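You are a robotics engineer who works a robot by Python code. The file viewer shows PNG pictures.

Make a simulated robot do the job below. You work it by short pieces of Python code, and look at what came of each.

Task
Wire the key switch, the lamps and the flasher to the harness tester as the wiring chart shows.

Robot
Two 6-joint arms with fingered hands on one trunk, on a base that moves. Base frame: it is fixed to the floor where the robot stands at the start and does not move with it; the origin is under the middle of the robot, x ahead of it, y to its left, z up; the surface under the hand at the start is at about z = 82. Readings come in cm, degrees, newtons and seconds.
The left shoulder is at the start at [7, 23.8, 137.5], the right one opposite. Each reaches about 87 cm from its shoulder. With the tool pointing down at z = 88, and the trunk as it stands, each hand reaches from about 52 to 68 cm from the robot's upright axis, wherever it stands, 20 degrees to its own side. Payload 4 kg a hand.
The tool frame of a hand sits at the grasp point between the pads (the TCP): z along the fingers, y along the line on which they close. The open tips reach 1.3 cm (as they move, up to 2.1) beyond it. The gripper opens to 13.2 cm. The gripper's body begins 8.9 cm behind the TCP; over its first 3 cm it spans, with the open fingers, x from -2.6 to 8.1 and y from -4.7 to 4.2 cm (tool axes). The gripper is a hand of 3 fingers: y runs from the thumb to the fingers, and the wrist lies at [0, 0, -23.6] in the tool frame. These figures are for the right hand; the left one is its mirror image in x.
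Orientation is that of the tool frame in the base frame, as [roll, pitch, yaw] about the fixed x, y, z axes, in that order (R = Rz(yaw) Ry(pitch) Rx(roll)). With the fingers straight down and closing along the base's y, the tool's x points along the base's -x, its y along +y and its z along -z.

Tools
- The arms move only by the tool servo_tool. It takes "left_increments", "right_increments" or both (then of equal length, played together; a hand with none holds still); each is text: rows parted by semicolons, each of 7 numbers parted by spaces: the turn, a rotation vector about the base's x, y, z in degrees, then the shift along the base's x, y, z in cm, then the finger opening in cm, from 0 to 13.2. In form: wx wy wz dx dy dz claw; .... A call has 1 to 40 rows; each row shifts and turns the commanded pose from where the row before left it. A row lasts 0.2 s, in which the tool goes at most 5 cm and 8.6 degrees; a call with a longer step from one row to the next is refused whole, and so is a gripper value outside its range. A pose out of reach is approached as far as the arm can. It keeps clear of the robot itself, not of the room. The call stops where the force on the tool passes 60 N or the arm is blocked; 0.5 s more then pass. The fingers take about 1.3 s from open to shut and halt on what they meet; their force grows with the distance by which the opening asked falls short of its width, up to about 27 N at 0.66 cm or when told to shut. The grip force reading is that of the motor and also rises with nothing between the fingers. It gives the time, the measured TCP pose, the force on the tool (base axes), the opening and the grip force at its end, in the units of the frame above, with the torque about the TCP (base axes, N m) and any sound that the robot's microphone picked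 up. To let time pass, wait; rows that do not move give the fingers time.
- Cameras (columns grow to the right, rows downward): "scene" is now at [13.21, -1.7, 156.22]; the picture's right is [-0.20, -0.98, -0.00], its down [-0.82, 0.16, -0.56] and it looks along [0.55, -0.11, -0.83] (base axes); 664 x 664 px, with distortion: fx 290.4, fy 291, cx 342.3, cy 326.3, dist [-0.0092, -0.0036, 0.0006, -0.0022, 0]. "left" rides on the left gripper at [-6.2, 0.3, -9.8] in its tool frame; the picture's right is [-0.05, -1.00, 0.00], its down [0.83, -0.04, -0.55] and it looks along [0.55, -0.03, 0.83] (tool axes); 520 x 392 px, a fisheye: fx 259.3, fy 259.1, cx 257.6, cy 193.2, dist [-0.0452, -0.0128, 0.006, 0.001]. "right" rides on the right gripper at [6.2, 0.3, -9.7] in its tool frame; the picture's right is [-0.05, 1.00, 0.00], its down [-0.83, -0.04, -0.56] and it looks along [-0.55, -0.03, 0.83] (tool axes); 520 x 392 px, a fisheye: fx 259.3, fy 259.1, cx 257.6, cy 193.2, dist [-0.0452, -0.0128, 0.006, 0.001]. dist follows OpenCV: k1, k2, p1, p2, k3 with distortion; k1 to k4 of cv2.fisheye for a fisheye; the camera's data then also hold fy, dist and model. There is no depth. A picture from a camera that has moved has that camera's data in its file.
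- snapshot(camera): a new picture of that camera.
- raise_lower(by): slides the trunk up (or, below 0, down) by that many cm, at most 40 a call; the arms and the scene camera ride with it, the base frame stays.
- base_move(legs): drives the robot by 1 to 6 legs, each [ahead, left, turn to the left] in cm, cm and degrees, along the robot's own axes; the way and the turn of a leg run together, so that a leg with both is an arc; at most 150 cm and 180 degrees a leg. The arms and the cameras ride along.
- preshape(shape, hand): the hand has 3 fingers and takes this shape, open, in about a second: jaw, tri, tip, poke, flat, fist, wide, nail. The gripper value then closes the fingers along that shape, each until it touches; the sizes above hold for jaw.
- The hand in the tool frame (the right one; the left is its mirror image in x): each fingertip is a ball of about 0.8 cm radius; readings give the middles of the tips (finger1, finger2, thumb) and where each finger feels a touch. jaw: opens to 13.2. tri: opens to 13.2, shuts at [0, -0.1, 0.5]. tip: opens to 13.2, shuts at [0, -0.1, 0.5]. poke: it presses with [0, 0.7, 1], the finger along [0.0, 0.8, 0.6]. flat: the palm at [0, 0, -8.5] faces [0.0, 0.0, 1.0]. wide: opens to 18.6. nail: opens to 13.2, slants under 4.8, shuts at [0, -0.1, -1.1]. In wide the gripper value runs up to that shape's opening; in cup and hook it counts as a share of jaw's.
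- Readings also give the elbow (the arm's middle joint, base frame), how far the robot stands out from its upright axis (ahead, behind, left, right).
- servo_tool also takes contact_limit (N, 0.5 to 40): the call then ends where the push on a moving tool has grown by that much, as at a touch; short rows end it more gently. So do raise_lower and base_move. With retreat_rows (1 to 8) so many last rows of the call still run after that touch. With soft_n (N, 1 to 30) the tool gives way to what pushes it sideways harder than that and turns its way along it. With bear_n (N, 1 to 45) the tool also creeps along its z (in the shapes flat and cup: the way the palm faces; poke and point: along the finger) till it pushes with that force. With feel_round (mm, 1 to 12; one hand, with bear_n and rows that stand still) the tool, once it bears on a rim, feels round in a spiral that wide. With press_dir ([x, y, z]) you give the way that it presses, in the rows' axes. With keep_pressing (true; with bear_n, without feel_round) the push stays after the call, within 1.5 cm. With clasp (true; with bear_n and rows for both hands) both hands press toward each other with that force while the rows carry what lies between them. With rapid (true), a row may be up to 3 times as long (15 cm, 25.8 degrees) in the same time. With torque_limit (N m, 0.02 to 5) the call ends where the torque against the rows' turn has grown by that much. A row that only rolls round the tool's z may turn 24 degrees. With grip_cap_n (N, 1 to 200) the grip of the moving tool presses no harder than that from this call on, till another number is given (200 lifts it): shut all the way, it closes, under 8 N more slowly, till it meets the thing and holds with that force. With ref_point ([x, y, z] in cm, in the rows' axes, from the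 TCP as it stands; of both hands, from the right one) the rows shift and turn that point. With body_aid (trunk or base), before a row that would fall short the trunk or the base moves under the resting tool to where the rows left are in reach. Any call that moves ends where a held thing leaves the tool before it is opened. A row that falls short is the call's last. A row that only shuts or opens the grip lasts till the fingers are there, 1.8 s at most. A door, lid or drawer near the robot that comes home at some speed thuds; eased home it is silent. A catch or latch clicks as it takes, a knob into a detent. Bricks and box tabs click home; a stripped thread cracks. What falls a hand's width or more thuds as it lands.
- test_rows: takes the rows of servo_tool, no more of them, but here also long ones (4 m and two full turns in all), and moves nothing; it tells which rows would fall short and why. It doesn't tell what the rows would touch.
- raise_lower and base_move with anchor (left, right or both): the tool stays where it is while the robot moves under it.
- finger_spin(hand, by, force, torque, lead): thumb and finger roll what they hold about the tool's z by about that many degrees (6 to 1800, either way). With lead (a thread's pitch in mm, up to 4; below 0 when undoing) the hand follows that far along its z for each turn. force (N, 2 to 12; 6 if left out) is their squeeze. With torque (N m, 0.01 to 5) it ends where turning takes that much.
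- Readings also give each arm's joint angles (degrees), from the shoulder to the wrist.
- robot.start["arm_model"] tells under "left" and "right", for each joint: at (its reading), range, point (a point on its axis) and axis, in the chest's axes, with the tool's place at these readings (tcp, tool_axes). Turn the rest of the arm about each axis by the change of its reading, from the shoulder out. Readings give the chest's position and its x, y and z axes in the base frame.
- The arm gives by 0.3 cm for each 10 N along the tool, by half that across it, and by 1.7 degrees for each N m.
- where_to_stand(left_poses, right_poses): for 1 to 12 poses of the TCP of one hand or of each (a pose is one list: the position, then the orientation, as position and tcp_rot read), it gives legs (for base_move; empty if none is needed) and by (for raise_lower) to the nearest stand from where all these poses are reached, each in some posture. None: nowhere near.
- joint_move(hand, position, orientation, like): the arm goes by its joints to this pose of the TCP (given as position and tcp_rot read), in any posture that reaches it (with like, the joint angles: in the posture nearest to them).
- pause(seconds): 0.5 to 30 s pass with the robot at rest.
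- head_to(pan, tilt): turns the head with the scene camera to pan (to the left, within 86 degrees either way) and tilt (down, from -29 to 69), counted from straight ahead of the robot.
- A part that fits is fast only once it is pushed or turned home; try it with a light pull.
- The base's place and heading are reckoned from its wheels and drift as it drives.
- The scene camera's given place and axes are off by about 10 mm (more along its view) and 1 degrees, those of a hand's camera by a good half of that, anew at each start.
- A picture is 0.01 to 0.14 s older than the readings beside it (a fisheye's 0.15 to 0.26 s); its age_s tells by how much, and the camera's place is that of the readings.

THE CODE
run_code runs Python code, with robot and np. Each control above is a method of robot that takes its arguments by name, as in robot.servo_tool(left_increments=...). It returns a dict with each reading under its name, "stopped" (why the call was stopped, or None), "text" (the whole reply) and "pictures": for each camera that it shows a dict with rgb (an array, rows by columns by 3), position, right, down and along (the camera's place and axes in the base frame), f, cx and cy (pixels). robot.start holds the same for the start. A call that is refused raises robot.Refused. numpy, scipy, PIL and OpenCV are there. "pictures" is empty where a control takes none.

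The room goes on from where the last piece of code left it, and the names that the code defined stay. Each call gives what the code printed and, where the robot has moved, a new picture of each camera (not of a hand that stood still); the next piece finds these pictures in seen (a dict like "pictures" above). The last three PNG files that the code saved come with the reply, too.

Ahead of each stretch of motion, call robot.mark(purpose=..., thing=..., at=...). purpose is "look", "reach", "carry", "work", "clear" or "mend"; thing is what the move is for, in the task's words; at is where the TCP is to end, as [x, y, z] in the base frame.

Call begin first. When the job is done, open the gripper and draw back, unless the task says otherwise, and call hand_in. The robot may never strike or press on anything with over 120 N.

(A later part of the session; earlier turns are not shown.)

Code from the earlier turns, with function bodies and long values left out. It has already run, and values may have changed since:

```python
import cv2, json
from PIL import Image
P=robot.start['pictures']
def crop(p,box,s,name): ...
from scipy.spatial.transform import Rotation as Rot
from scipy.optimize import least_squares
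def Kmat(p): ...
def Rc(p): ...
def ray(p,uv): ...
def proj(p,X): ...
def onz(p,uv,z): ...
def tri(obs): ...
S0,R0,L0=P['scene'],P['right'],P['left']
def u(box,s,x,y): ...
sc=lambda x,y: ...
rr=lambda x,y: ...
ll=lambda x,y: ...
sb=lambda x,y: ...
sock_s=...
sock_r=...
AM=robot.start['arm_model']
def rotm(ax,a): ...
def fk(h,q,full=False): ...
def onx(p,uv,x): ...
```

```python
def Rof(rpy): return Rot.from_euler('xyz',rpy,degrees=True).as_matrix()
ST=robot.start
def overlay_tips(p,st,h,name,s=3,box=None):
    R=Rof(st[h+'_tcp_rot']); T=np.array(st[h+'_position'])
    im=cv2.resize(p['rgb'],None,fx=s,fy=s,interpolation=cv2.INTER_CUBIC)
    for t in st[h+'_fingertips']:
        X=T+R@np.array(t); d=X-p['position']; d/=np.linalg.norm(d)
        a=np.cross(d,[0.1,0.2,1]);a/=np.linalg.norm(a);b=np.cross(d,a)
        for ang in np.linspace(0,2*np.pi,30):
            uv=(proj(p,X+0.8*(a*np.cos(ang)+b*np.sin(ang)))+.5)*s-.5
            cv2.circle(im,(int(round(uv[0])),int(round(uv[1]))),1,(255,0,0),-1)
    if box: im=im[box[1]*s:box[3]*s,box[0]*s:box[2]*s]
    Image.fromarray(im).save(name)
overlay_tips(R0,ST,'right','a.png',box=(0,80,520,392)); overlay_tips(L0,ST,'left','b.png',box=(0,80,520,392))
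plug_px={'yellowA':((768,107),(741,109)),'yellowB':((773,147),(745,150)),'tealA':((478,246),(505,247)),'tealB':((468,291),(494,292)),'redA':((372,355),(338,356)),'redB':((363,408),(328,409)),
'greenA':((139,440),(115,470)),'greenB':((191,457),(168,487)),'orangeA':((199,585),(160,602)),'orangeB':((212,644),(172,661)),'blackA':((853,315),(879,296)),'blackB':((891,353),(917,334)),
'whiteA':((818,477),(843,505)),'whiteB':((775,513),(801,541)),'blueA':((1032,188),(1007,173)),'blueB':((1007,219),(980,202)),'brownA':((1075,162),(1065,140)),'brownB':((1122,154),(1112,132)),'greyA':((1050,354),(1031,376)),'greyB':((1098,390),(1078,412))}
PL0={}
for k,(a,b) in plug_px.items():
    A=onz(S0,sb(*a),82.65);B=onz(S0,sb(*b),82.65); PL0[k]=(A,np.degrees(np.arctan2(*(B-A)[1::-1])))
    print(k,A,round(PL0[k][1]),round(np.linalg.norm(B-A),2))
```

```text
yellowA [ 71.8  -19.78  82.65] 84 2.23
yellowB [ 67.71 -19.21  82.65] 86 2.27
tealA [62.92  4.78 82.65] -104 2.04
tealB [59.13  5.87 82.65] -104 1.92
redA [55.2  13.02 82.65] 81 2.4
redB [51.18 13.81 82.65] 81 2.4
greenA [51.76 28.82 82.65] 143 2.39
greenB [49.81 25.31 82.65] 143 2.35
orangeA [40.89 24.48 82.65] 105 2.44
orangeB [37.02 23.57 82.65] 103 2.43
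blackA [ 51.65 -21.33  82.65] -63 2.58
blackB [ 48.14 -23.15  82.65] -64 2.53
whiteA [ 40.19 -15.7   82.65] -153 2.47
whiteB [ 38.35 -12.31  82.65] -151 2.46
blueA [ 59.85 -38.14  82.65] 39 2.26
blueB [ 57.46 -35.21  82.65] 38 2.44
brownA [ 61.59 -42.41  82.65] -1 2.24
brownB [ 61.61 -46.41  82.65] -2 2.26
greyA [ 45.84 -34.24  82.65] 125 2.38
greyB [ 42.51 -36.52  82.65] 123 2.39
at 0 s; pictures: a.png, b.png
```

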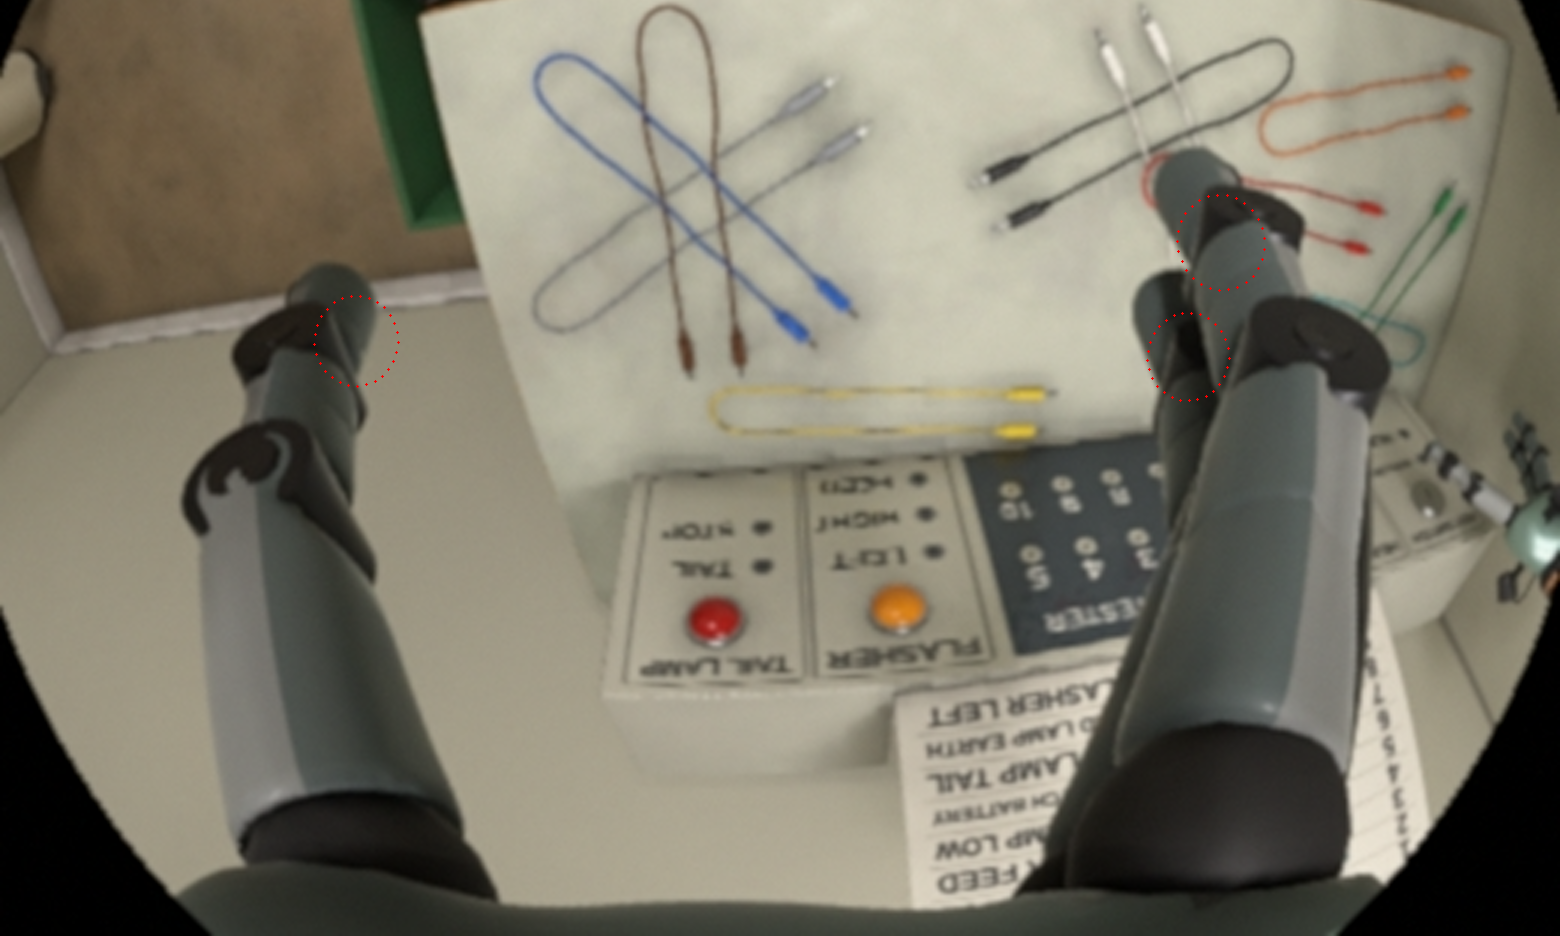

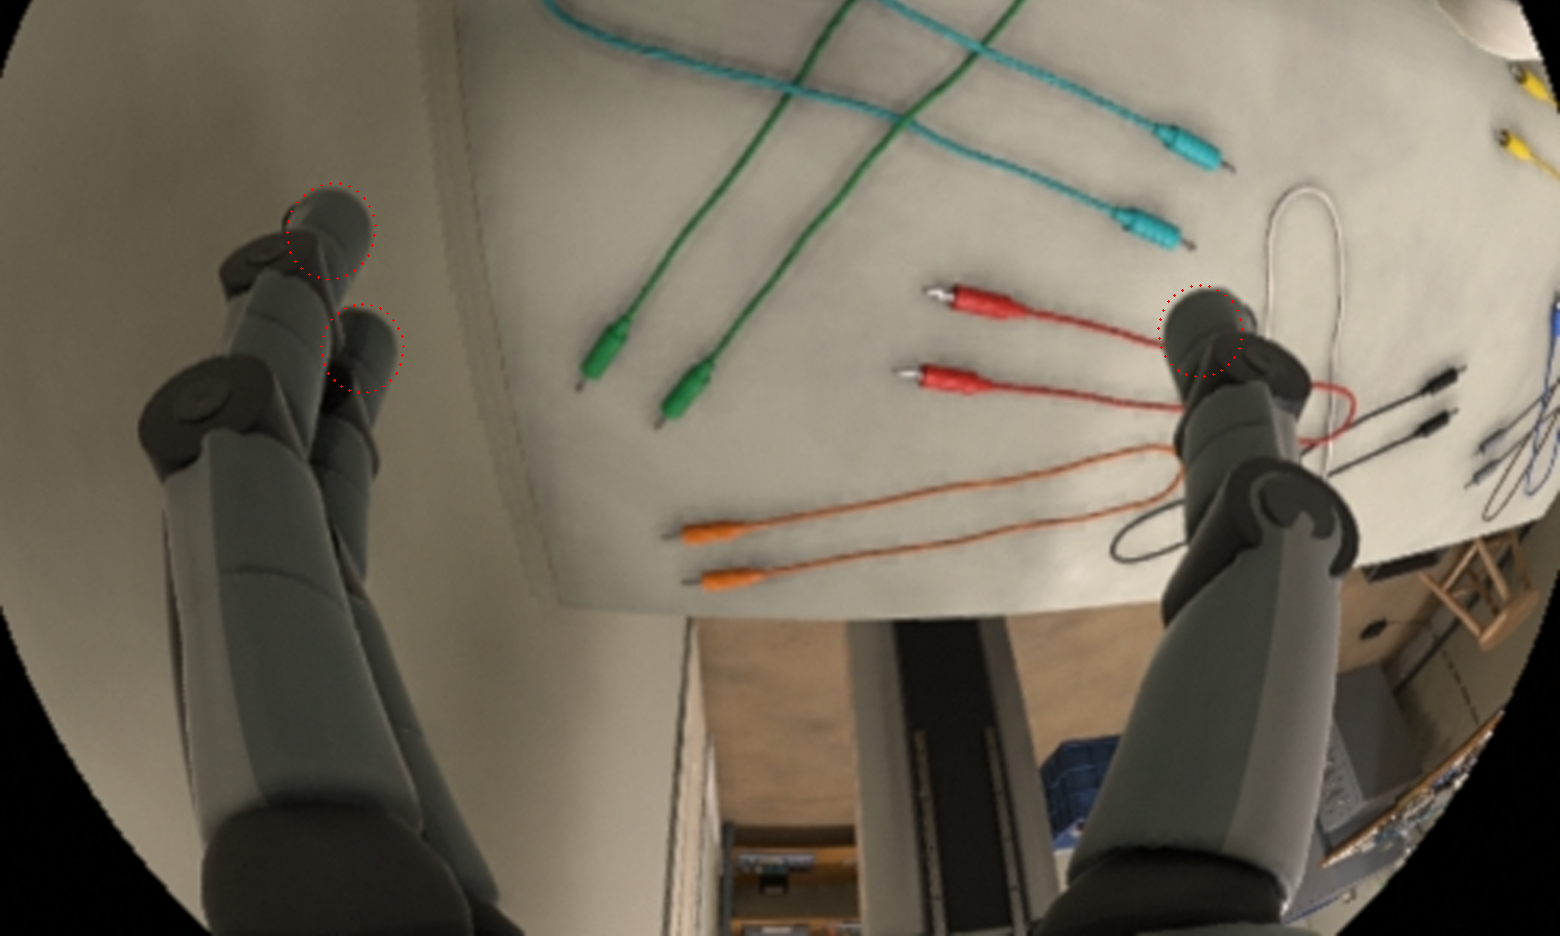

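```python
def gray(p): return p['rgb'].astype(float).mean(2)
def centroid(p,uv,r,sign,g=None):
    g=gray(p) if g is None else g
    uv=np.array(uv,float)
    for it in range(5):
        x0,y0=int(round(uv[0])),int(round(uv[1])); n=int(r+3)
        ys,xs=np.mgrid[y0-n:y0+n+1,x0-n:x0+n+1]
        w=g[y0-n:y0+n+1,x0-n:x0+n+1]*sign
        d=np.hypot(xs-uv[0],ys-uv[1])
        bg=np.median(w[(d>r)&(d<r+2)])
        ww=np.clip(w-bg,0,None)*np.clip(r+.5-d,0,1)
        uv=np.array([(ww*xs).sum(),(ww*ys).sum()])/ww.sum()
    return uv
obs0=[]
for k in sock_s:
    c=centroid(S0,sock_s[k],2.6 if k.isdigit() else 3.5,1 if k.isdigit() else -1); obs0.append((S0,'scene',k,c,0.4))
for k in sock_r:
    c=centroid(R0,sock_r[k],3.6 if k.isdigit() else 4.5,1 if k.isdigit() else -1); obs0.append((R0,'right',k,c,0.4))
ra=lambda x,y:u((60,0),3,x,y); r3=lambda x,y:u((0,80),3,x,y)
pl_r={'yellowA':rr(898,202),'yellowB':rr(917,130),'blackA':ra(845,456),'blackB':ra(822,410),'whiteA':ra(931,297),'whiteB':ra(974,275),'blueA':ra(614,565),'blueB':ra(656,536),'greyA':ra(664,384),'greyB':ra(628,337),'brownA':r3(739,352),'brownB':r3(686,357),
 'redA':r3(1359,247),'redB':r3(1373,208),'orangeA':r3(1459,111),'orangeB':r3(1459,73),'greenA':r3(1457,216),'greenB':r3(1445,197)}
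pl_l={'tealA':ll(992,521),'tealB':ll(940,627),'redA':ll(708,722),'redB':ll(663,826),'greenA':ll(203,792),'greenB':ll(312,846),'orangeA':ll(342,1029),'orangeB':ll(366,1093),'blackA':ll(1322,826),'blackB':ll(1314,884),'yellowB':ll(1420,512),'greyA':ll(1388,908),'greyB':ll(1380,950)}
for k in plug_px: obs0.append((S0,'scene',k,sb(*plug_px[k][0]),0.7))
for k in pl_r: obs0.append((R0,'right',k,pl_r[k],0.8))
for k in pl_l: obs0.append((L0,'left',k,pl_l[k],1.0))
tipobs=[]
for h,p,px in (('right',R0,[(1197,190),(1172,310),(331,305)]),('left',L0,[(331,232),(358,350),(1203,332)])):
    R=Rof(ST[h+'_tcp_rot']); T=np.array(ST[h+'_position'])
    for t,q in zip(ST[h+'_fingertips'],px): tipobs.append((p,h,T+R@np.array(t),r3(*q),2.0))
def corr(p,e):
    q=dict(p); R=Rc(p); q['position']=p['position']+R@e[:3]; R2=R@Rot.from_rotvec(np.radians(e[3:])).as_matrix()
    q['right'],q['down'],q['along']=R2.T; return q
SN=list(sock_s); PN=list(plug_px)
def unpack(x):
    E={'scene':x[0:6],'right':x[6:12],'left':x[12:18]}; px,pyaw,tz=x[18:21]; pts={}
    i=21
    for k in SN: pts[k]=np.array([px+pyaw*x[i]/57.3,x[i],x[i+1]]); i+=2
    for k in PN: pts[k]=np.array([x[i],x[i+1],tz+.65]); i+=2
    return E,pts
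def res(x):
    E,pts=unpack(x); cp={'scene':corr(S0,E['scene']),'right':corr(R0,E['right']),'left':corr(L0,E['left'])}
    r=[(proj(cp[c],pts[k])-uv)/s for p,c,k,uv,s in obs0]+[(proj(cp[c],X)-uv)/s for p,c,X,uv,s in tipobs]
    r.append(E['scene']/[.6,.6,1,.7,.7,.7]); r.append(E['right']/[.4,.4,.6,.45,.45,.45]); r.append(E['left']/[.4,.4,.6,.45,.45,.45]); r.append([(x[20]-82)/.5])
    for g in (['1','2','3','4','5'],['6','7','8','9','10'],['BAT','HIGH','LEFT','TAIL'],['RUN','LOW','RIGHT','STOP'],['EARTH','FEED']):
        z=np.array([pts[k][2] for k in g]); r.append((z-z.mean())/.03)
    return np.concatenate(r)
x0=np.r_[np.zeros(18),73.5,0,82,np.concatenate([onx(S0,sock_s[k],73.5)[1:] for k in SN]),np.concatenate([PL0[k][0][:2] for k in PN])]
sol=least_squares(res,x0,loss='soft_l1'); E,PTS=unpack(sol.x)
print(np.sqrt(np.mean(sol.fun**2)),E,sol.x[18:21])
cov=np.linalg.inv(sol.jac.T@sol.jac); print(np.sqrt(np.diag(cov))[:23])
for k in PTS: print(k,PTS[k])
S0c=corr(S0,E['scene'])
for n,a in [('corner FL',sb(45,765)),('corner FR',sb(1483,445)),('panel L',sc(160,508)),('panel R',sc(1375,312)),('wall',sb(95,150)),('wall2',sb(68,450))]:
    print(n,onz(S0c,a,sol.x[20]))
```

```text
0.3341898334754792 {'scene': array([-0.79, -0.07, -0.5 ,  0.45, -0.45, -0.31]), 'right': array([ 0.4 ,  0.64,  0.13, -0.38,  0.16,  1.12]), 'left': array([-0.01, -0.02,  0.11, -0.01, -0.04,  0.01])} [74.68 -1.16 82.09]
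[0.5  0.45 0.21 0.32 0.32 0.24 0.1  0.1  0.13 0.3  0.18 0.22 0.11 0.09 0.13 0.33 0.24 0.2  0.2  0.34 0.22 0.2  0.27]
1 [74.71 -1.71 94.95]
2 [74.81 -6.38 94.95]
3 [ 74.9  -10.94  94.94]
4 [ 74.99 -15.58  94.94]
5 [ 75.09 -20.15  94.95]
6 [74.71 -1.77 87.92]
7 [74.81 -6.32 87.92]
8 [ 74.9  -10.97  87.92]
9 [ 74.99 -15.58  87.92]
10 [ 75.09 -20.22  87.92]
BAT [74.16 25.52 93.44]
RUN [74.16 25.55 89.41]
HIGH [74.42 12.49 93.44]
LOW [74.42 12.5  89.41]
EARTH [74.42 12.53 85.26]
LEFT [ 75.24 -27.62  93.44]
RIGHT [ 75.24 -27.62  89.41]
FEED [ 75.24 -27.64  85.26]
TAIL [ 75.5  -40.67  93.44]
STOP [ 75.5  -40.67  89.4 ]
yellowA [ 73.16 -18.44  82.74]
yellowB [ 69.15 -18.04  82.74]
tealA [63.93  6.27 82.74]
tealB [60.1   7.25 82.74]
redA [56.04 14.52 82.74]
redB [51.97 15.27 82.74]
greenA [52.5  30.46 82.74]
greenB [50.5  26.9  82.74]
orangeA [41.46 25.96 82.74]
orangeB [37.58 24.99 82.74]
blackA [ 52.82 -20.18  82.74]
blackB [ 49.25 -22.13  82.74]
whiteA [ 40.98 -14.56  82.74]
whiteB [ 39.12 -11.2   82.74]
blueA [ 61.07 -37.15  82.74]
blueB [ 58.7  -34.07  82.74]
brownA [ 63.06 -41.45  82.74]
brownB [ 63.19 -45.53  82.74]
greyA [ 47.02 -33.19  82.74]
greyB [ 43.64 -35.44  82.74]
corner FL [32.45 34.67 82.09]
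corner FR [ 34.82 -60.6   82.09]
panel L [74.78 30.12 82.09]
panel R [ 76.2  -52.8   82.09]
wall [79.69 36.21 82.09]
wall2 [52.94 35.49 82.09]
at 0 s; pictures: none, as the robot has not moved
```

```python
def wrap(a): return (np.array(a)+180)%360-180
def ang_about(ax,a,b):
    a=a-ax*(a@ax); b=b-ax*(b@ax)
    return np.degrees(np.arctan2(ax@np.cross(a,b),a@b))
class Arm:
    def __init__(s,h):
        s.h=h; T,Rt,pts,axs=fk(h,np.zeros(7),True)
        s.T0,s.R0,s.p,s.a=T,Rt,pts,axs/np.maximum(np.linalg.norm(axs,axis=1),1e-9)[:,None]
        s.S=pts[1]; s.E=pts[3]; s.W=pts[5]; s.wl=Rt.T@(s.W-T); s.rng=np.array(AM[h]['range'])
        s.q4=np.linspace(2,144,143); s.d4=np.array([np.linalg.norm(s.w4(q)) for q in s.q4]); 
        i=int(np.argmax(s.d4)); s.q4=s.q4[i:]; s.d4=s.d4[i:]
    def w4(s,q): return s.E-s.S+rotm(s.a[3],np.radians(q))@(s.W-s.E)
    def two(s,a1,a2,p,q):
        c=a1@a2; al=(c*(a2@p)-a1@q)/(c*c-1); be=(c*(a1@q)-a2@p)/(c*c-1); cr=np.cross(a1,a2)
        g2=(p@p-al*al-be*be-2*al*be*c)/(cr@cr)
        if g2<0: return []
        out=[]
        for g in (np.sqrt(g2),-np.sqrt(g2)):
            z=al*a1+be*a2+g*cr; out.append((ang_about(a1,z,q),ang_about(a2,p,z)))
        return out
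    def ik(s,T,R):
        w=T+R@s.wl-s.S; d=np.linalg.norm(w)
        if d>s.d4[0] or d<s.d4[-1]: return []
        q4=np.interp(d,s.d4[::-1],s.q4[::-1]); out=[]
        for q1,q2 in s.two(s.a[0],s.a[1],s.w4(q4),w):
            Ra=rotm(s.a[0],np.radians(q1))@rotm(s.a[1],np.radians(q2))@rotm(s.a[3],np.radians(q4))
            Rw=Ra.T@R@s.R0.T
            for q5,q6 in s.two(s.a[4],s.a[5],s.a[6],Rw@s.a[6]):
                R7=(rotm(s.a[4],np.radians(q5))@rotm(s.a[5],np.radians(q6))).T@Rw
                q7=ang_about(s.a[6],s.a[5],R7@s.a[5]); out.append(np.array([q1,q2,0,q4,q5,q6,q7]))
        return out
    def margin(s,q):
        m=np.minimum(q-s.rng[:,0],s.rng[:,1]-q); m[2]=999; m[3]=min(m[3],q[3]-12); return m.min()
ARM={h:Arm(h) for h in ('left','right')}
def Rz(a): return rotm([0,0,1],np.radians(a))
def toolR(h,yaw,tilt,lean=0,cam='back'):
    t=np.radians(tilt); z=np.array([np.sin(t),0,-np.cos(t)]); x=np.array([-np.cos(t),0,-np.sin(t)])
    if (h=='left')==(cam=='back'): x=-x
    return Rz(yaw)@rotm([1,0,0],np.radians(lean))@np.stack([x,np.cross(z,x),z],1)
def ikw(h,T,R,stand):
    x,y,th,zc=stand; B=Rz(th); c=np.array([x,y,0])+B@np.array([0.55,-0.2,zc])
    return ARM[h].ik(B.T@(np.array(T)-c),B.T@R)
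def best(h,T,R,stand):
    s=ikw(h,T,R,stand)
    if not s: return -999,None
    m=[ARM[h].margin(q) for q in s]; i=int(np.argmax(m)); return m[i],s[i]
st0=(-0.25,0.12,0,137.6)
for h in ARM: print(h,ikw(h,ST[h+'_position'],Rof(ST[h+'_tcp_rot']),st0),ST[h+'_joint angles'],ARM[h].d4[[0,-1]])
# reach maps, right hand, base at the origin
for zc in (137.6,149):
  for yaw in (0,90,-90,180):
    print('right zc',zc,'yaw',yaw,' columns y=10..-70')
    for x in range(75,25,-5):
        print('%3d '%x+' '.join(('%3d'%m if m>0 else '  .') for m in [best('right',[x,y,83],toolR('right',yaw,25),(0,0,0,zc))[0] for y in range(10,-75,-5)]))
```

```text
left [array([ -78.97, -179.79,    0.  ,   48.99,  179.99,  -52.29,   90.21]), array([ -78.97, -179.79,    0.  ,   48.99,   -0.01,   52.29,  -89.79]), array([  52.44,   -0.21,    0.  ,   48.99,   -0.18, -101.69,   90.12]), array([ 52.44,  -0.21,   0.  ,  48.99, 179.82, 101.69, -89.88])] [51.5, 0.0, 0.0, 51.7, 0.0, -103.1, 90.0] [63.88 25.36]
right [array([  18.83,   79.9 ,    0.  ,  129.3 ,   94.95, -110.88,  -48.07]), array([ 18.83,  79.9 ,   0.  , 129.3 , -85.05, 110.86, 131.93]), array([  8.96, 100.14,   0.  , 129.3 , 103.76, -90.7 , -51.44]), array([  8.96, 100.14,   0.  , 129.3 , -76.24,  90.69, 128.57])] [16.4, 87.0, 0.0, 130.2, -81.6, 104.3, 131.7] [63.88 25.35]
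right zc 137.6 yaw 0  columns y=10..-70
 75   .   .   .   .   .   .   .   .   .   .   .   .   .   .   .   .   .
 70   .   .   .   .   .  14  19  23  20  12   .   .   .   .   .   .   .
 65   .   .   .   3   8  13  18  24  29  35  36  26   1   .   .   .   .
 60   .   .   .   0   5  11  17  24  31  37  42  47  37  22   .   .   .
 55   .   .   .   .   2   9  17  24  32  39  46  51  53  42  26   .   .
 50   .   .   .   .   .   7  15  25  34  42  50  56  60  55  43  24   .
 45   .   .   .   .   .   4  14  25  36  42  46  51  53  55  54  39  13
 40   .   .   .   .   .   1  13  25  32  35  38  41  41  42  46  49  31
 35   .   .   .   .   .   .  11  25  26  29  31  29  27  27  30  37  40
 30   .   .   .   .   .   .  10  21  22  23  19  16  12  10  13  21  34
right zc 137.6 yaw 90  columns y=10..-70
 75   .   .   .   .   .   .   .   .   .   .   .   .   .   .   .   .   .
 70   .   .   .   .   .   .   .   .   .   .   .   .   .   .   .   .   .
 65   .   .   .   .   .   .   .   .   .   .   .   .   .   .   .   .   .
 60   .   .   .   3   7  10  14  12   .   .   .   .   .   .   .   .   .
 55   .   .   .   0   5  10  15  19  23  25   1   .   .   .   .   .   .
 50   .   .   .   .   4  10  16  22  26  26  27  22   .   .   .   .   .
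 45   .   .   .   .   3  10  18  24  25  27  27  28  26   .   .   .   .
 40   .   .   .   .   2  11  20  25  28  30  31  31  29  24   .   .   .
 35   .   .   .   .   0  11  21  28  32  35  37  37  35  32  13   .   .
 30   .   .   .   .   .  11  23  33  38  41  41  42  43  38  31   .   .
right zc 137.6 yaw -90  columns y=10..-70
 75   .   .   .   .   .   .   .   .   .   .   .   .   .   .   .   .   .
 70   .   .   .   .   .   .   .   .   .   .   .   .   .   .   .   .   .
 65   .   .   .   .   .   .   .   .   .   .   .   .   .   .   .   .   .
 60   .   .   .   .   .   .   .  14  19  23  20  12   .   .   .   .   .
 55   .   .   .   .   .   3   8  13  18  24  29  34  36  26   1   .   .
 50   .   .   .   .   .   0   5  11  17  24  26  29  32  37  37  22   .
 45   .   .   .   .   .   .   2   9  17  22  23  26  29  33  38  42  26
 40   .   .   .   .   .   .   .   7  15  21  22  24  28  32  38  43  43
 35   .   .   .   .   .   .   .   4  14  22  22  24  29  34  39  45  50
 30   .   .   .   .   .   .   .   1  13  23  23  26  31  37  41  42  46
right zc 137.6 yaw 180  columns y=10..-70
 75   .   .   .   .   .   .   .   .   .   .   .   .   .   .   .   .   .
 70   .   .   .   .   .   .   .   .   .   .   .   .   .   .   .   .   .
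 65   .   .   .   .   .   .   .   .   .   .   .   .   .   .   .   .   .
 60   .   .   .   .   .   .   .   .   .   .   .   .   .   .   .   .   .
 55   .   .   .   .   .   .   .   .   .   .   .   .   .   .   .   .   .
 50   .   .   .   .   .  14  14  14  15  12   .   .   .   .   .   .   .
 45   .   .   .   3   8   6   5   5   5   7  10  15   1   .   .   .   .
 40   .   .   .   0   3   1   0   0   0   2   5   8  12  19   .   .   .
 35   .   .   .   .   1   .   .   .   .   0   3   6   9  14  20   .   .
 30   .   .   .   .   .   .   .   .   .   0   3   7  10  14  18  24   .
right zc 149 yaw 0  columns y=10..-70
 75   .   .   .   .   .   .   .   .   .   .   .   .   .   .   .   .   .
 70   .   .   .   .   .   .   .   .   .   .   .   .   .   .   .   .   .
 65   .   .   .   .   .   .   .   .   .   .   .   .   .   .   .   .   .
 60   .   .   .   .  10  14  19  24  25  19   .   .   .   .   .   .   .
 55   .   .   0   3   8  13  18  24  29  35  34  24   .   .   .   .   .
 50   .   .   .   1   6  12  18  24  30  36  41  42  31   9   .   .   .
 45   .   .   .   .   4  10  17  24  31  38  44  49  44  32   2   .   .
 40   .   .   .   .   2   9  16  24  32  39  46  51  54  43  27   .   .
 35   .   .   .   .   0   8  16  24  33  41  42  43  45  49  38  14   .
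 30   .   .   .   .   .   6  15  25  33  33  33  34  36  39  44  26   .
right zc 149 yaw 90  columns y=10..-70
 75   .   .   .   .   .   .   .   .   .   .   .   .   .   .   .   .   .
 70   .   .   .   .   .   .   .   .   .   .   .   .   .   .   .   .   .
 65   .   .   .   .   .   .   .   .   .   .   .   .   .   .   .   .   .
 60   .   .   .   .   .   .   .   .   .   .   .   .   .   .   .   .   .
 55   .   .   .   .   .   .   .   .   .   .   .   .   .   .   .   .   .
 50   .   .   1   3   8  12  17  19   .   .   .   .   .   .   .   .   .
 45   .   .   .   0   6  11  17  22  27  24   .   .   .   .   .   .   .
 40   .   .   .   .   5  11  18  24  30  35  31   9   .   .   .   .   .
 35   .   .   .   .   4  11  19  26  32  38  43  32   2   .   .   .   .
 30   .   .   .   .   4  12  20  27  35  42  46  43  27   .   .   .   .
right zc 149 yaw -90  columns y=10..-70
 75   .   .   .   .   .   .   .   .   .   .   .   .   .   .   .   .   .
 70   .   .   .   .   .   .   .   .   .   .   .   .   .   .   .   .   .
 65   .   .   .   .   .   .   .   .   .   .   .   .   .   .   .   .   .
 60   .   .   .   .   .   .   .   .   .   .   .   .   .   .   .   .   .
 55   .   .   .   .   .   .   .   .   .   .   .   .   .   .   .   .   .
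 50   .   .   .   .   .   .  10  14  19  24  25  19   .   .   .   .   .
 45   .   .   .   .   0   3   8  13  18  24  29  35  34  24   .   .   .
 40   .   .   .   .   .   1   6  12  18  24  30  36  41  42  31   9   .
 35   .   .   .   .   .   .   4  10  17  24  31  38  44  49  44  32   1
 30   .   .   .   .   .   .   2   9  16  24  32  39  46  51  54  43  27
right zc 149 yaw 180  columns y=10..-70
 75   .   .   .   .   .   .   .   .   .   .   .   .   .   .   .   .   .
 70   .   .   .   .   .   .   .   .   .   .   .   .   .   .   .   .   .
 65   .   .   .   .   .   .   .   .   .   .   .   .   .   .   .   .   .
 60   .   .   .   .   .   .   .   .   .   .   .   .   .   .   .   .   .
 55   .   .   .   .   .   .   .   .   .   .   .   .   .   .   .   .   .
 50   .   .   .   .   .   .   .   .   .   .   .   .   .   .   .   .   .
 45   .   .   .   .   .   .   .   .   .   .   .   .   .   .   .   .   .
 40   .   .   .   .  10  14  19  24  25  19   .   .   .   .   .   .   .
 35   .   .   0   3   8  13  18  20  21  22  25  24   .   .   .   .   .
 30   .   .   .   1   6  12  18  18  18  20  22  26  30   9   .   .   .
at 0 s; pictures: none, as the robot has not moved
```

```python
def valid(h,T,R,stand): 
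    return [(round(ARM[h].margin(q)),np.round(q).astype(int).tolist()) for q in ikw(h,T,R,stand) if ARM[h].margin(q)>-10]
for stand in [(8,0,0,135),(12,0,0,137.6),(12,-8,0,137.6)]:
    print(stand)
    for cam in ('back','front'):
        for n,T,yaw,lean in [('yB',[69.15,-18,83],87,0),('yB45',[55,-30,100],45,0),('STOP',[73.5,-40.7,89.4],0,0),('4',[73,-15.6,95],0,0)]:
            print('  ',cam,n,valid('right',T,toolR('right',yaw,30,lean,cam),stand))
for yaw in range(-180,180,30):
    print(yaw,'R',valid('right',[48,-27,83],toolR('right',yaw,30),(0,0,0,140)),'L',valid('left',[48,22,83],toolR('left',yaw,30),(0,0,0,140)))
```

```text
(8, 0, 0, 135)
   back yB [(0, [41, 6, 0, 36, 35, -80, 172]), (19, [41, 6, 0, 36, -145, 80, -8])]
   back yB45 [(25, [-3, 48, 0, 119, 62, -78, -113]), (25, [-3, 48, 0, 119, -118, 78, 67]), (15, [-47, 132, 0, 119, 130, 0, -125]), (15, [-47, 132, 0, 119, -52, 0, 57])]
   back STOP [(45, [25, 22, 0, 70, 24, -66, -98]), (8, [25, 22, 0, 70, -156, 66, 82])]
   back 4 [(10, [24, -13, 0, 86, -13, -80, -89]), (-3, [24, -13, 0, 86, 167, 80, 91])]
   front yB [(24, [41, 6, 0, 36, 35, -80, -8]), (0, [41, 6, 0, 36, -145, 80, 172])]
   front yB45 [(25, [-3, 48, 0, 119, 62, -79, 67]), (25, [-3, 48, 0, 119, -118, 79, -113]), (15, [-47, 132, 0, 119, 135, 0, 51]), (15, [-47, 132, 0, 119, -47, 0, -127])]
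   front STOP [(45, [25, 22, 0, 70, 24, -66, 82]), (8, [25, 22, 0, 70, -156, 66, -98])]
   front 4 [(10, [24, -13, 0, 86, -13, -80, 91]), (-3, [24, -13, 0, 86, 167, 80, -89])]
(12, 0, 0, 137.6)
   back yB [(-2, [31, 6, 0, 49, 36, -82, 174]), (20, [31, 6, 0, 49, -144, 82, -6])]
   back yB45 [(21, [-15, 57, 0, 123, 64, -65, -109]), (21, [-15, 57, 0, 123, -116, 65, 71]), (17, [-49, 123, 0, 123, 32, -7, -35]), (16, [-49, 123, 0, 123, -148, 7, 145])]
   back STOP [(47, [16, 24, 0, 77, 26, -64, -96]), (10, [16, 24, 0, 77, -154, 64, 84])]
   back 4 [(9, [15, -14, 0, 93, -14, -78, -91]), (-2, [15, -14, 0, 93, 166, 78, 89])]
   front yB [(29, [31, 6, 0, 49, 36, -82, -6]), (-2, [31, 6, 0, 49, -144, 82, 174])]
   front yB45 [(21, [-15, 57, 0, 123, 64, -65, 71]), (21, [-15, 57, 0, 123, -116, 65, -109]), (17, [-49, 123, 0, 123, 31, -7, 145]), (15, [-49, 123, 0, 123, -149, 7, -35])]
   front STOP [(47, [16, 24, 0, 77, 26, -64, 84]), (10, [16, 24, 0, 77, -154, 64, -96])]
   front 4 [(9, [15, -14, 0, 93, -14, -78, 89]), (-2, [15, -14, 0, 93, 166, 78, -91])]
(12, -8, 0, 137.6)
   back yB [(-7, [30, -2, 0, 50, 29, -80, 179]), (13, [30, -2, 0, 50, -151, 80, -1])]
   back yB45 [(16, [-8, 26, 0, 128, 42, -89, -114]), (16, [-8, 26, 0, 128, -138, 89, 66]), (-7, [-56, 154, 0, 128, -37, -23, 57]), (-7, [-56, 154, 0, 128, 143, 23, -123])]
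   back STOP [(36, [15, 13, 0, 83, 14, -68, -92]), (-2, [15, 13, 0, 83, -166, 68, 88])]
   back 4 [(-3, [16, -26, 0, 87, -27, -73, -89]), (-3, [16, -26, 0, 87, 153, 73, 91])]
   front yB [(21, [30, -2, 0, 50, 29, -80, -1]), (-7, [30, -2, 0, 50, -151, 80, 179])]
   front yB45 [(16, [-8, 26, 0, 128, 42, -89, 66]), (16, [-8, 26, 0, 128, -138, 89, -114]), (-7, [-56, 154, 0, 128, -37, -23, -123]), (-7, [-56, 154, 0, 128, 143, 23, 57])]
   front STOP [(36, [15, 13, 0, 83, 14, -68, 88]), (-2, [15, 13, 0, 83, -166, 68, -92])]
   front 4 [(-3, [16, -26, 0, 87, -27, -73, 91]), (-3, [16, -26, 0, 87, 153, 73, -89])]
-180 R [] L []
-150 R [(18, [39, -3, 0, 31, -16, -97, 64]), (0, [39, -3, 0, 31, 164, 97, -116])] L [(18, [39, 4, 0, 30, 16, -97, 115]), (0, [39, 4, 0, 30, -164, 97, -65])]
-120 R [(15, [26, -8, 0, 52, -31, -96, 36]), (15, [26, -8, 0, 52, 149, 96, -144])] L [(19, [26, 9, 0, 51, 32, -96, 143]), (16, [26, 9, 0, 51, -148, 96, -37])]
-90 R [(12, [13, -11, 0, 70, -41, -86, 7]), (-1, [13, -11, 0, 70, 139, 86, -173])] L [(-1, [13, 13, 0, 69, 42, -86, 173]), (26, [13, 13, 0, 69, -138, 86, -7])]
-60 R [(12, [1, -11, 0, 85, -38, -72, -24]), (12, [1, -11, 0, 85, 142, 72, 156])] L [(15, [1, 13, 0, 84, 40, -72, -157]), (24, [1, 13, 0, 84, -140, 72, 23])]
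-30 R [(18, [-7, -5, 0, 94, -21, -62, -56]), (5, [-7, -5, 0, 94, 159, 61, 124])] L [(30, [-7, 7, 0, 94, 24, -61, -124]), (8, [-7, 7, 0, 94, -156, 61, 56])]
0 R [(29, [-10, 6, 0, 96, 5, -57, -89])] L [(20, [-10, -3, 0, 97, -3, -57, -90])]
30 R [(38, [-7, 15, 0, 92, 32, -59, -125]), (16, [-7, 15, 0, 92, -148, 59, 55])] L [(10, [-7, -13, 0, 93, -29, -60, -56]), (10, [-7, -13, 0, 93, 151, 60, 124])]
60 R [(12, [2, 19, 0, 81, 48, -71, -160]), (32, [2, 19, 0, 81, -132, 71, 20])] L [(5, [2, -18, 0, 82, -46, -71, -21]), (5, [2, -18, 0, 82, 134, 71, 159])]
90 R [(3, [14, 18, 0, 65, 48, -86, 169]), (29, [14, 18, 0, 65, -132, 86, -11])] L [(6, [14, -17, 0, 67, -46, -86, 10]), (2, [14, -17, 0, 67, 134, 86, -170])]
120 R [(20, [28, 14, 0, 46, 35, -95, 138]), (19, [28, 14, 0, 46, -145, 95, -42])] L [(11, [27, -12, 0, 48, -35, -96, 40]), (11, [27, -12, 0, 48, 145, 96, -140])]
150 R [(11, [42, 8, 0, 23, 17, -95, 110]), (1, [42, 8, 0, 23, -163, 95, -70])] L [(15, [41, -7, 0, 27, -17, -96, 68]), (1, [41, -7, 0, 27, 163, 96, -112])]
at 0 s; pictures: none, as the robot has not moved
```

```python
def branch(q): return 'B' if q[5]>0 else 'A'
A_=PTS['yellowA']
for stand in [(10,0,0,137.6),(10,0,0,148),(4,0,0,137.6)]:
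    out=[]
    for x in range(30,60,5):
      for y in range(-55,-19,5):
        for z in range(115,146,5):
          dz=z-83; dh=np.hypot(x-A_[0],y-A_[1]); hm=np.sqrt(max(58**2-dz**2,0)); drag=dh-hm
          if drag<10 or drag>25: continue
          for yaw in (0,30,60,90):
            for tilt in (30,50,70):
              for q in ikw('right',[x,y,z],toolR('right',yaw,tilt),stand):
                m=ARM['right'].margin(q)
                if m>10 and q[5]>25 and q[1]<75: out.append((round(m),round(drag),x,y,z,yaw,tilt,np.round(q).astype(int).tolist()))
    out.sort(key=lambda a:-a[0]); print(stand,len(out))
    for o in out[:8]: print('  ',o)
```

```text
(10, 0, 0, 137.6) 13
   (32, 13, 50, -25, 140, 90, 70, [29, 74, 0, 109, -34, 83, 38])
   (29, 12, 50, -20, 140, 90, 70, [35, 60, 0, 115, -46, 84, 52])
   (24, 23, 50, -20, 145, 90, 70, [48, 53, 0, 112, -49, 91, 63])
   (23, 24, 50, -25, 145, 90, 70, [44, 63, 0, 106, -40, 92, 53])
   (19, 18, 45, -25, 140, 90, 50, [42, 73, 0, 118, -43, 96, 55])
   (19, 18, 55, -20, 145, 60, 70, [39, 72, 0, 125, -63, 62, 79])
   (17, 24, 50, -25, 145, 60, 50, [57, 65, 0, 120, -64, 98, 89])
   (15, 22, 55, -30, 145, 30, 50, [58, 65, 0, 124, -85, 100, 109])
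(10, 0, 0, 148) 13
   (26, 23, 50, -20, 145, 90, 70, [22, 67, 0, 118, -42, 76, 39])
   (25, 12, 50, -20, 140, 90, 70, [12, 70, 0, 119, -42, 72, 30])
   (23, 13, 50, -25, 140, 90, 50, [26, 68, 0, 116, -56, 92, 43])
   (23, 18, 55, -20, 145, 90, 70, [34, 47, 0, 108, -58, 92, 48])
   (22, 19, 55, -25, 145, 90, 70, [33, 55, 0, 102, -51, 93, 41])
   (21, 11, 55, -30, 140, 90, 70, [23, 62, 0, 95, -46, 94, 26])
   (18, 22, 55, -30, 145, 90, 70, [32, 61, 0, 95, -46, 97, 34])
   (16, 12, 50, -20, 140, 90, 50, [32, 51, 0, 121, -66, 99, 56])
(4, 0, 0, 137.6) 22
   (38, 22, 55, -30, 145, 60, 70, [43, 66, 0, 103, -61, 77, 62])
   (35, 25, 55, -35, 145, 60, 70, [41, 72, 0, 95, -54, 80, 54])
   (34, 19, 55, -25, 145, 60, 70, [46, 57, 0, 110, -70, 78, 72])
   (29, 18, 55, -20, 145, 60, 70, [50, 46, 0, 115, -82, 83, 81])
   (28, 18, 45, -25, 140, 90, 70, [33, 67, 0, 108, -39, 87, 43])
   (28, 17, 45, -20, 140, 90, 70, [38, 56, 0, 114, -49, 87, 54])
   (28, 14, 55, -35, 140, 30, 50, [41, 75, 0, 116, -85, 83, 94])
   (23, 15, 50, -30, 140, 60, 50, [44, 69, 0, 111, -66, 92, 71])
at 0 s; pictures: none, as the robot has not moved
```

```python
state={k:v for k,v in ST.items()}
LOG=[]
def upd(r):
    for k,v in r.items():
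        if k not in('pictures',): state[k]=v
    LOG.append({k:v for k,v in r.items() if k!='pictures'}); return r
def R0of(h): return toolR(h,0,0)
def poseR(h,p): return toolR(h,p[3],p[4],p[5])
def cur(h,yaw_near=None,st=None):
    st=st or state
    R=Rof(st[h+'_tcp_rot'])@R0of(h).T; y,l,t=Rot.from_matrix(R).as_euler('ZXY',degrees=True)
    if yaw_near is not None: y=yaw_near+wrap(y-yaw_near)
    return np.r_[st[h+'_position'],y,-t,l]
def stand_now():
    x,y,th=state['robot x, y, heading']; return (x,y,th,state['chest position'][2])
def dense(wps,blend=6.):
    W=[np.array(w,float) for w in wps]; sc_=np.array([1,1,1,.5,.5,.5,0])
    pts=[W[0]]
    for i in range(1,len(W)):
        if i<len(W)-1:
            l0=np.linalg.norm((W[i]-W[i-1])*sc_); l1=np.linalg.norm((W[i+1]-W[i])*sc_)
            b=blend[i-1] if hasattr(blend,'__len__') else blend
            a=W[i]+(W[i-1]-W[i])*min(.5,b/max(l0,1e-6)); c=W[i]+(W[i+1]-W[i])*min(.5,b/max(l1,1e-6))
        else: a=W[i]
        s=pts[-1]
        for t in np.linspace(0,1,31)[1:]: pts.append(s+(a-s)*t)
        if i<len(W)-1:
            for t in np.linspace(0,1,16)[1:]: pts.append((1-t)**2*a+2*t*(1-t)*W[i]+t*t*c)
    return np.array(pts)
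def timed(h,D,v=3.6,w=7.5,n=None,ease=1.5):
    Rs=Rot.from_matrix(np.array([poseR(h,p) for p in D]))
    da=np.degrees((Rs[1:]*Rs[:-1].inv()).magnitude()); dp=np.linalg.norm(np.diff(D[:,:3],axis=0),axis=1)
    c=np.r_[0,np.cumsum(np.maximum(np.maximum(dp/v,da/w),np.abs(np.diff(D[:,6]))/3.)+1e-9)]
    if n is None: n=max(int(np.ceil(c[-1]+ease)),2)
    t=(np.arange(n)+.5); vel=np.minimum(1,np.minimum(t,n-t)/ease); s=np.r_[0,np.cumsum(vel)]; s*=c[-1]/s[-1]
    return np.stack([np.interp(s,c,D[:,j]) for j in range(7)],1)
def rows_of(h,Q):
    out=[]
    for a,b in zip(Q[:-1],Q[1:]):
        rv=np.degrees(Rot.from_matrix(poseR(h,b)@poseR(h,a).T).as_rotvec())
        out.append(' '.join('%.3f'%x for x in np.r_[rv,b[:3]-a[:3],np.clip(b[6],0,13.2)]))
    return out
# environment in the reported frame
ENV={'px':74.68,'pyaw':1.16,'wy':35.0,'tz':82.09,'dy':0.}
def clearance(h,q,stand):
    T,Rt,pts,axs=fk(h,q,True); x,y,th,zc=stand; B=Rz(th); c=np.array([x,y,0])+B@np.array([0.55,-0.2,zc])
    sg=1 if h=='right' else -1
    sp=[(pts[1],7.5),((pts[1]+pts[3])/2,6),(pts[3],7),((pts[3]+pts[5])/2,5.5),(pts[5],6),(T+Rt@[0,0,-16],4.6),(T+Rt@[0,0,-11],3.2),(T+Rt@[0,2.2,-9],2.7),(T+Rt@[0,-2.2,-9],2.7),(T+Rt@[sg*6.2,.3,-10.5],2.3)]
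    nm=['sh','up','elbow','fore','wrist','hand','palm','kn+','kn-','cam']; worst=(99,'')
    for (p,r),n in zip(sp,nm):
        p=B@p+c; ty=np.tan(np.radians(ENV['pyaw']))
        dxp=ENV['px']-ty*p[1]-p[0]; yy=p[1]-ENV['dy']
        dpan=np.linalg.norm([max(dxp,0),max(p[2]-104.5,0),max(-53.5-yy,0)])
        dch=np.linalg.norm([max(dxp+0.5,0),max(p[2]-137,0),max(yy-10,-31-yy,0)])
        dw=ENV['wy']+ty*(p[0]-33)-p[1]; dt=np.linalg.norm([max(32-p[0],0),max(p[2]-ENV['tz'],0)])
        for d,e in ((dpan,'panel'),(dch,'chart'),(dw,'wall'),(dt,'table')):
            if d-r<worst[0]: worst=(d-r,n+'/'+e)
    return worst
def track(h,Q,stand=None,q0=None,verbose=False):
    stand=stand or stand_now(); q=np.array(state[h+'_joint angles'] if q0 is None else q0,float); mm=999;cl=(99,'');jump=0;qs=[]
    for i,p in enumerate(Q):
        s=ikw(h,p[:3],poseR(h,p),stand)
        if not s:
            if verbose: print(i,'no ik',p)
            if i>0: mm=-999
            continue
        d=[np.abs(wrap(a-q)).max()+.1*np.abs(wrap(a-q)).sum() for a in s]; a=s[int(np.argmin(d))]
        if i>0: jump=max(jump,np.abs(wrap(a-q)).max())
        q=q+wrap(a-q); m=ARM[h].margin(q); c=clearance(h,q,stand); qs.append(q)
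        if i>0: mm=min(mm,m); cl=min(cl,c)
        if verbose: print(i,np.round(p,1),np.round(q).astype(int),round(m),round(c[0],1),c[1])
    return dict(margin=round(mm,1),clear=(round(cl[0],1),cl[1]),jump=round(jump),q=np.round(q,1),n=len(Q)-1)
GR={'left':13.2,'right':13.2}
def plan(h,wps,blend=6.,start=None,**k):
    s=np.r_[cur(h,wps[0][3]),GR[h]] if start is None else start
    return timed(h,dense([s]+list(wps),blend),**k)
def brief(r,hs):
    print('t',r['clock'],'stopped',r['stopped'],'stand',np.round(stand_now(),2))
    for h in hs: print(' ',h,cur(h),'F',r[h+'_force'],'T',r[h+'_torque'],'gap',r[h+'_finger_gap'],'gf',r[h+'_gripper_force'],'q',r[h+'_joint angles'])
def go(plans,**kw):
    rows={h:rows_of(h,Q) for h,Q in plans.items()}; n=max(len(r) for r in rows.values())
    for h in rows: rows[h]+=['0 0 0 0 0 0 %.2f'%plans[h][-1,6]]*(n-len(rows[h]))
    for i in range(0,n,40):
        r=upd(robot.servo_tool(**{h+'_increments':';'.join(rows[h][i:i+40]) for h in rows},**kw))
        if r['stopped']: break
    for h in plans: GR[h]=plans[h][-1,6]
    brief(r,plans); return r
print(cur('left'),cur('right'))
QR=plan('right',[[45,-36,114,40,15,0,8],[50,-22,102,87,30,-5,4]],blend=15)
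print(track('right',QR,verbose=True))
QL=plan('left',[[44,20,108,160,15,0,6]])
print(track('left',QL,verbose=True))
t=robot.test_rows(right_increments=';'.join(rows_of('right',QR))); print(t['text'])
t=robot.test_rows(left_increments=';'.join(rows_of('left',QL))); print(t['text'])
```

```text
[ 65.67  23.62 100.32 180.     0.1    0.  ] [ 35.43 -37.84 121.2   -0.    -0.1    0.1 ]
0 [ 35.4 -37.8 121.2  -0.   -0.1   0.1  13.2] [ 19  80   0 129 -85 111 132] 4 35.8 wrist/chart
1 [ 36.  -37.7 120.8   2.3   0.8   0.1  12.9] [ 19  77   0 129 -87 112 130] 3 35.5 wrist/chart
2 [ 37.6 -37.4 119.6   9.2   3.4   0.1  12. ] [ 19  72   0 129 -93 113 122] 2 34.7 wrist/chart
3 [ 39.3 -37.1 118.3  16.    5.9   0.1  11.1] [ 18  69   0 128 -98 112 113] 3 33.9 wrist/chart
4 [ 40.9 -36.8 117.1  22.9   8.5   0.   10.2] [  17   66    0  126 -101  109  104] 6 33.1 wrist/chart
5 [ 42.4 -36.1 115.7  29.8  11.1  -0.1   9.4] [  16   63    0  125 -105  108   95] 7 32.2 kn-/chart
6 [ 43.7 -35.2 114.3  36.7  13.5  -0.4   8.6] [  15   59    0  123 -108  106   86] 9 30.7 kn-/chart
7 [ 44.9 -34.  112.8  43.6  15.9  -0.8   7.9] [  15   54    0  122 -111  105   77] 10 29.3 kn-/chart
8 [ 45.9 -32.5 111.2  50.5  18.3  -1.3   7.2] [  14   49    0  120 -114  105   69] 10 27.9 kn-/chart
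9 [ 46.8 -30.8 109.5  57.4  20.5  -1.9   6.5] [  14   43    0  118 -117  105   59] 10 26.7 kn-/chart
10 [ 47.6 -28.8 107.8  64.2  22.7  -2.6   5.9] [  14   38    0  116 -120  105   50] 10 25.5 kn-/chart
11 [ 48.3 -26.7 106.1  71.1  24.9  -3.3   5.4] [  14   32    0  113 -122  105   41] 10 24.4 kn-/chart
12 [ 49.  -24.7 104.3  77.9  27.1  -4.    4.8] [  15   27    0  109 -124  106   31] 9 23.3 kn-/chart
13 [ 49.8 -22.7 102.6  84.7  29.3  -4.8   4.2] [  16   22    0  104 -126  106   22] 9 22.1 kn-/chart
14 [ 50. -22. 102.  87.  30.  -5.   4.] [  17   21    0  102 -127  106   18] 9 21.7 kn-/chart
{'margin': np.float64(2.0), 'clear': (np.float64(21.7), 'kn-/chart'), 'jump': 10, 'q': array([  16.8,   20.7,    0. ,  102.2, -127. ,  106.4,   18.4]), 'n': 14}
0 [ 65.7  23.6 100.3 180.    0.1   0.   13.2] [  52    0    0   49    0 -102   90] 13 3.2 sh/wall
1 [ 64.6  23.4 100.7 179.    0.8   0.   12.8] [  50    0    0   53    0 -105   89] 10 3.2 sh/wall
2 [ 61.3  22.9 101.9 176.    3.1   0.   11.8] [  46   -1    0   64   -1 -113   86] 2 3.2 sh/wall
3 [ 58.1  22.4 103.  173.    5.3   0.   10.7] [  42   -2    0   74   -3 -121   83] -6 3.2 sh/wall
4 [ 54.8  21.8 104.2 170.    7.6   0.    9.6] [  38   -4    0   82   -5 -127   80] -12 3.2 sh/wall
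5 [ 51.6  21.3 105.3 167.    9.8   0.    8.5] [  35   -6    0   89   -9 -134   75] -19 3.2 sh/wall
6 [ 48.3  20.7 106.5 164.   12.    0.    7.4] [  32   -8    0   96  -14 -140   69] -25 3.2 sh/wall
7 [ 45.1  20.2 107.6 161.   14.3   0.    6.4] [  29  -11    0  102  -22 -144   61] -29 3.2 sh/wall
8 [ 44.  20. 108. 160.  15.   0.   6.] [  29  -13    0  104  -26 -146   57] -31 3.2 sh/wall
{'margin': np.float64(-30.8), 'clear': (np.float64(3.2), 'sh/wall'), 'jump': 11, 'q': array([  28.5,  -12.6,    0. ,  104.3,  -26. , -145.8,   57.4]), 'n': 8}
right hand would fall short: row 12, 13, 14 (row 12: joint 2 at its end (1 is at the shoulder); short by 2.8 cm and 7.0 degrees; another posture of the arm reaches the last pose; with body_aid the robot looks for a place from which the rows are in reach)
right fingertips at the last pose, as now bent (base frame): [[42.4, -22.4, 100.3], [42.4, -20.3, 101.5], [57.2, -22.2, 102.4]]
left hand would fall short: row 3, 4, 5, 6, 7, 8 (row 3: joint 5 at its end (1 is at the shoulder); short by 3.0 cm and 3.0 degrees; no clear posture reaches the last pose from here; it does with the base 14.1 cm ahead and -14.1 to the left; with body_aid the robot looks for a place from which the rows are in reach)
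left fingertips at the last pose, as now bent (base frame): [[47.4, 26.8, 107.3], [45.2, 27.6, 107.9], [41.2, 13.2, 107.7]]
at 0 s; pictures: scene
```

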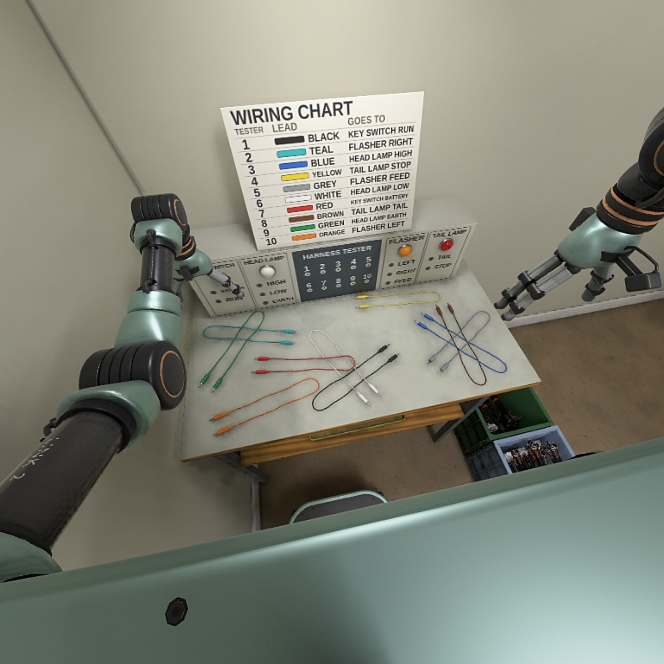

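```python
QL=plan('left',[[41,21,106,180,-42,0,13.2]])
print(track('left',QL))
t=robot.test_rows(left_increments=';'.join(rows_of('left',QL))); print(t['text'])
st1=(10.75,0.12,0,137.6)
pR=[59,-21,98,87,30,-5]
print(valid('right',pR[:3],poseR('right',pR),st1))
def jpath(h,q1,stand=None,q0=None):
    stand=stand or stand_now(); q0=np.array(state[h+'_joint angles'] if q0 is None else q0); x,y,th,zc=stand;B=Rz(th); c=np.array([x,y,0])+B@np.array([0.55,-0.2,zc])
    for t in np.linspace(0,1,9):
        q=q0+(np.array(q1)-q0)*t; T,R=fk(h,q); cl=clearance(h,q,stand); print('  ',B@T+c,round(cl[0],1),cl[1])
qq=[q for q in ikw('right',pR[:3],poseR('right',pR),st1) if q[5]>0 and q[1]<90 and ARM['right'].margin(q)>0][0]
jpath('right',qq,st1)
```

```text
{'margin': -999, 'clear': (np.float64(3.2), 'sh/wall'), 'jump': 20, 'q': array([ -6.7, -13. ,   0. , 138.2,  -9.8, -96.2,  80.3]), 'n': 9}
left hand would fall short: row 7, 8, 9 (row 7: the arm would meet the robot's body; short by 1.4 cm and 2.0 degrees; no clear posture reaches the last pose from here; it does with the base -7.1 cm ahead and -7.1 to the left; it does with the tool turned by [-22.0, 0.0, -20.0] degrees about the base axes; with body_aid the robot looks for a place from which the rows are in reach)
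left fingertips at the last pose, as now bent (base frame): [[42.1, 28.6, 106.5], [40.3, 28.6, 104.9], [41.1, 13.7, 105.8]]
[(8, [11, 19, 0, 103, 50, -102, -164]), (13, [11, 19, 0, 103, -130, 102, 16])]
   [ 46.08 -37.72 121.63] 25.8 wrist/chart
   [ 48.98 -37.01 119.39] 24.0 wrist/chart
   [ 51.59 -36.07 116.88] 22.2 wrist/chart
   [ 53.87 -34.83 114.08] 20.6 kn-/chart
   [ 55.78 -33.18 111.02] 18.1 kn-/chart
   [ 57.28 -31.04 107.77] 16.0 kn-/chart
   [ 58.33 -28.33 104.43] 14.2 kn-/chart
   [ 58.91 -25.   101.12] 13.2 kn-/chart
   [ 59.   -21.01  98.  ] 12.3 kn-/panel
at 0 s; pictures: scene
```

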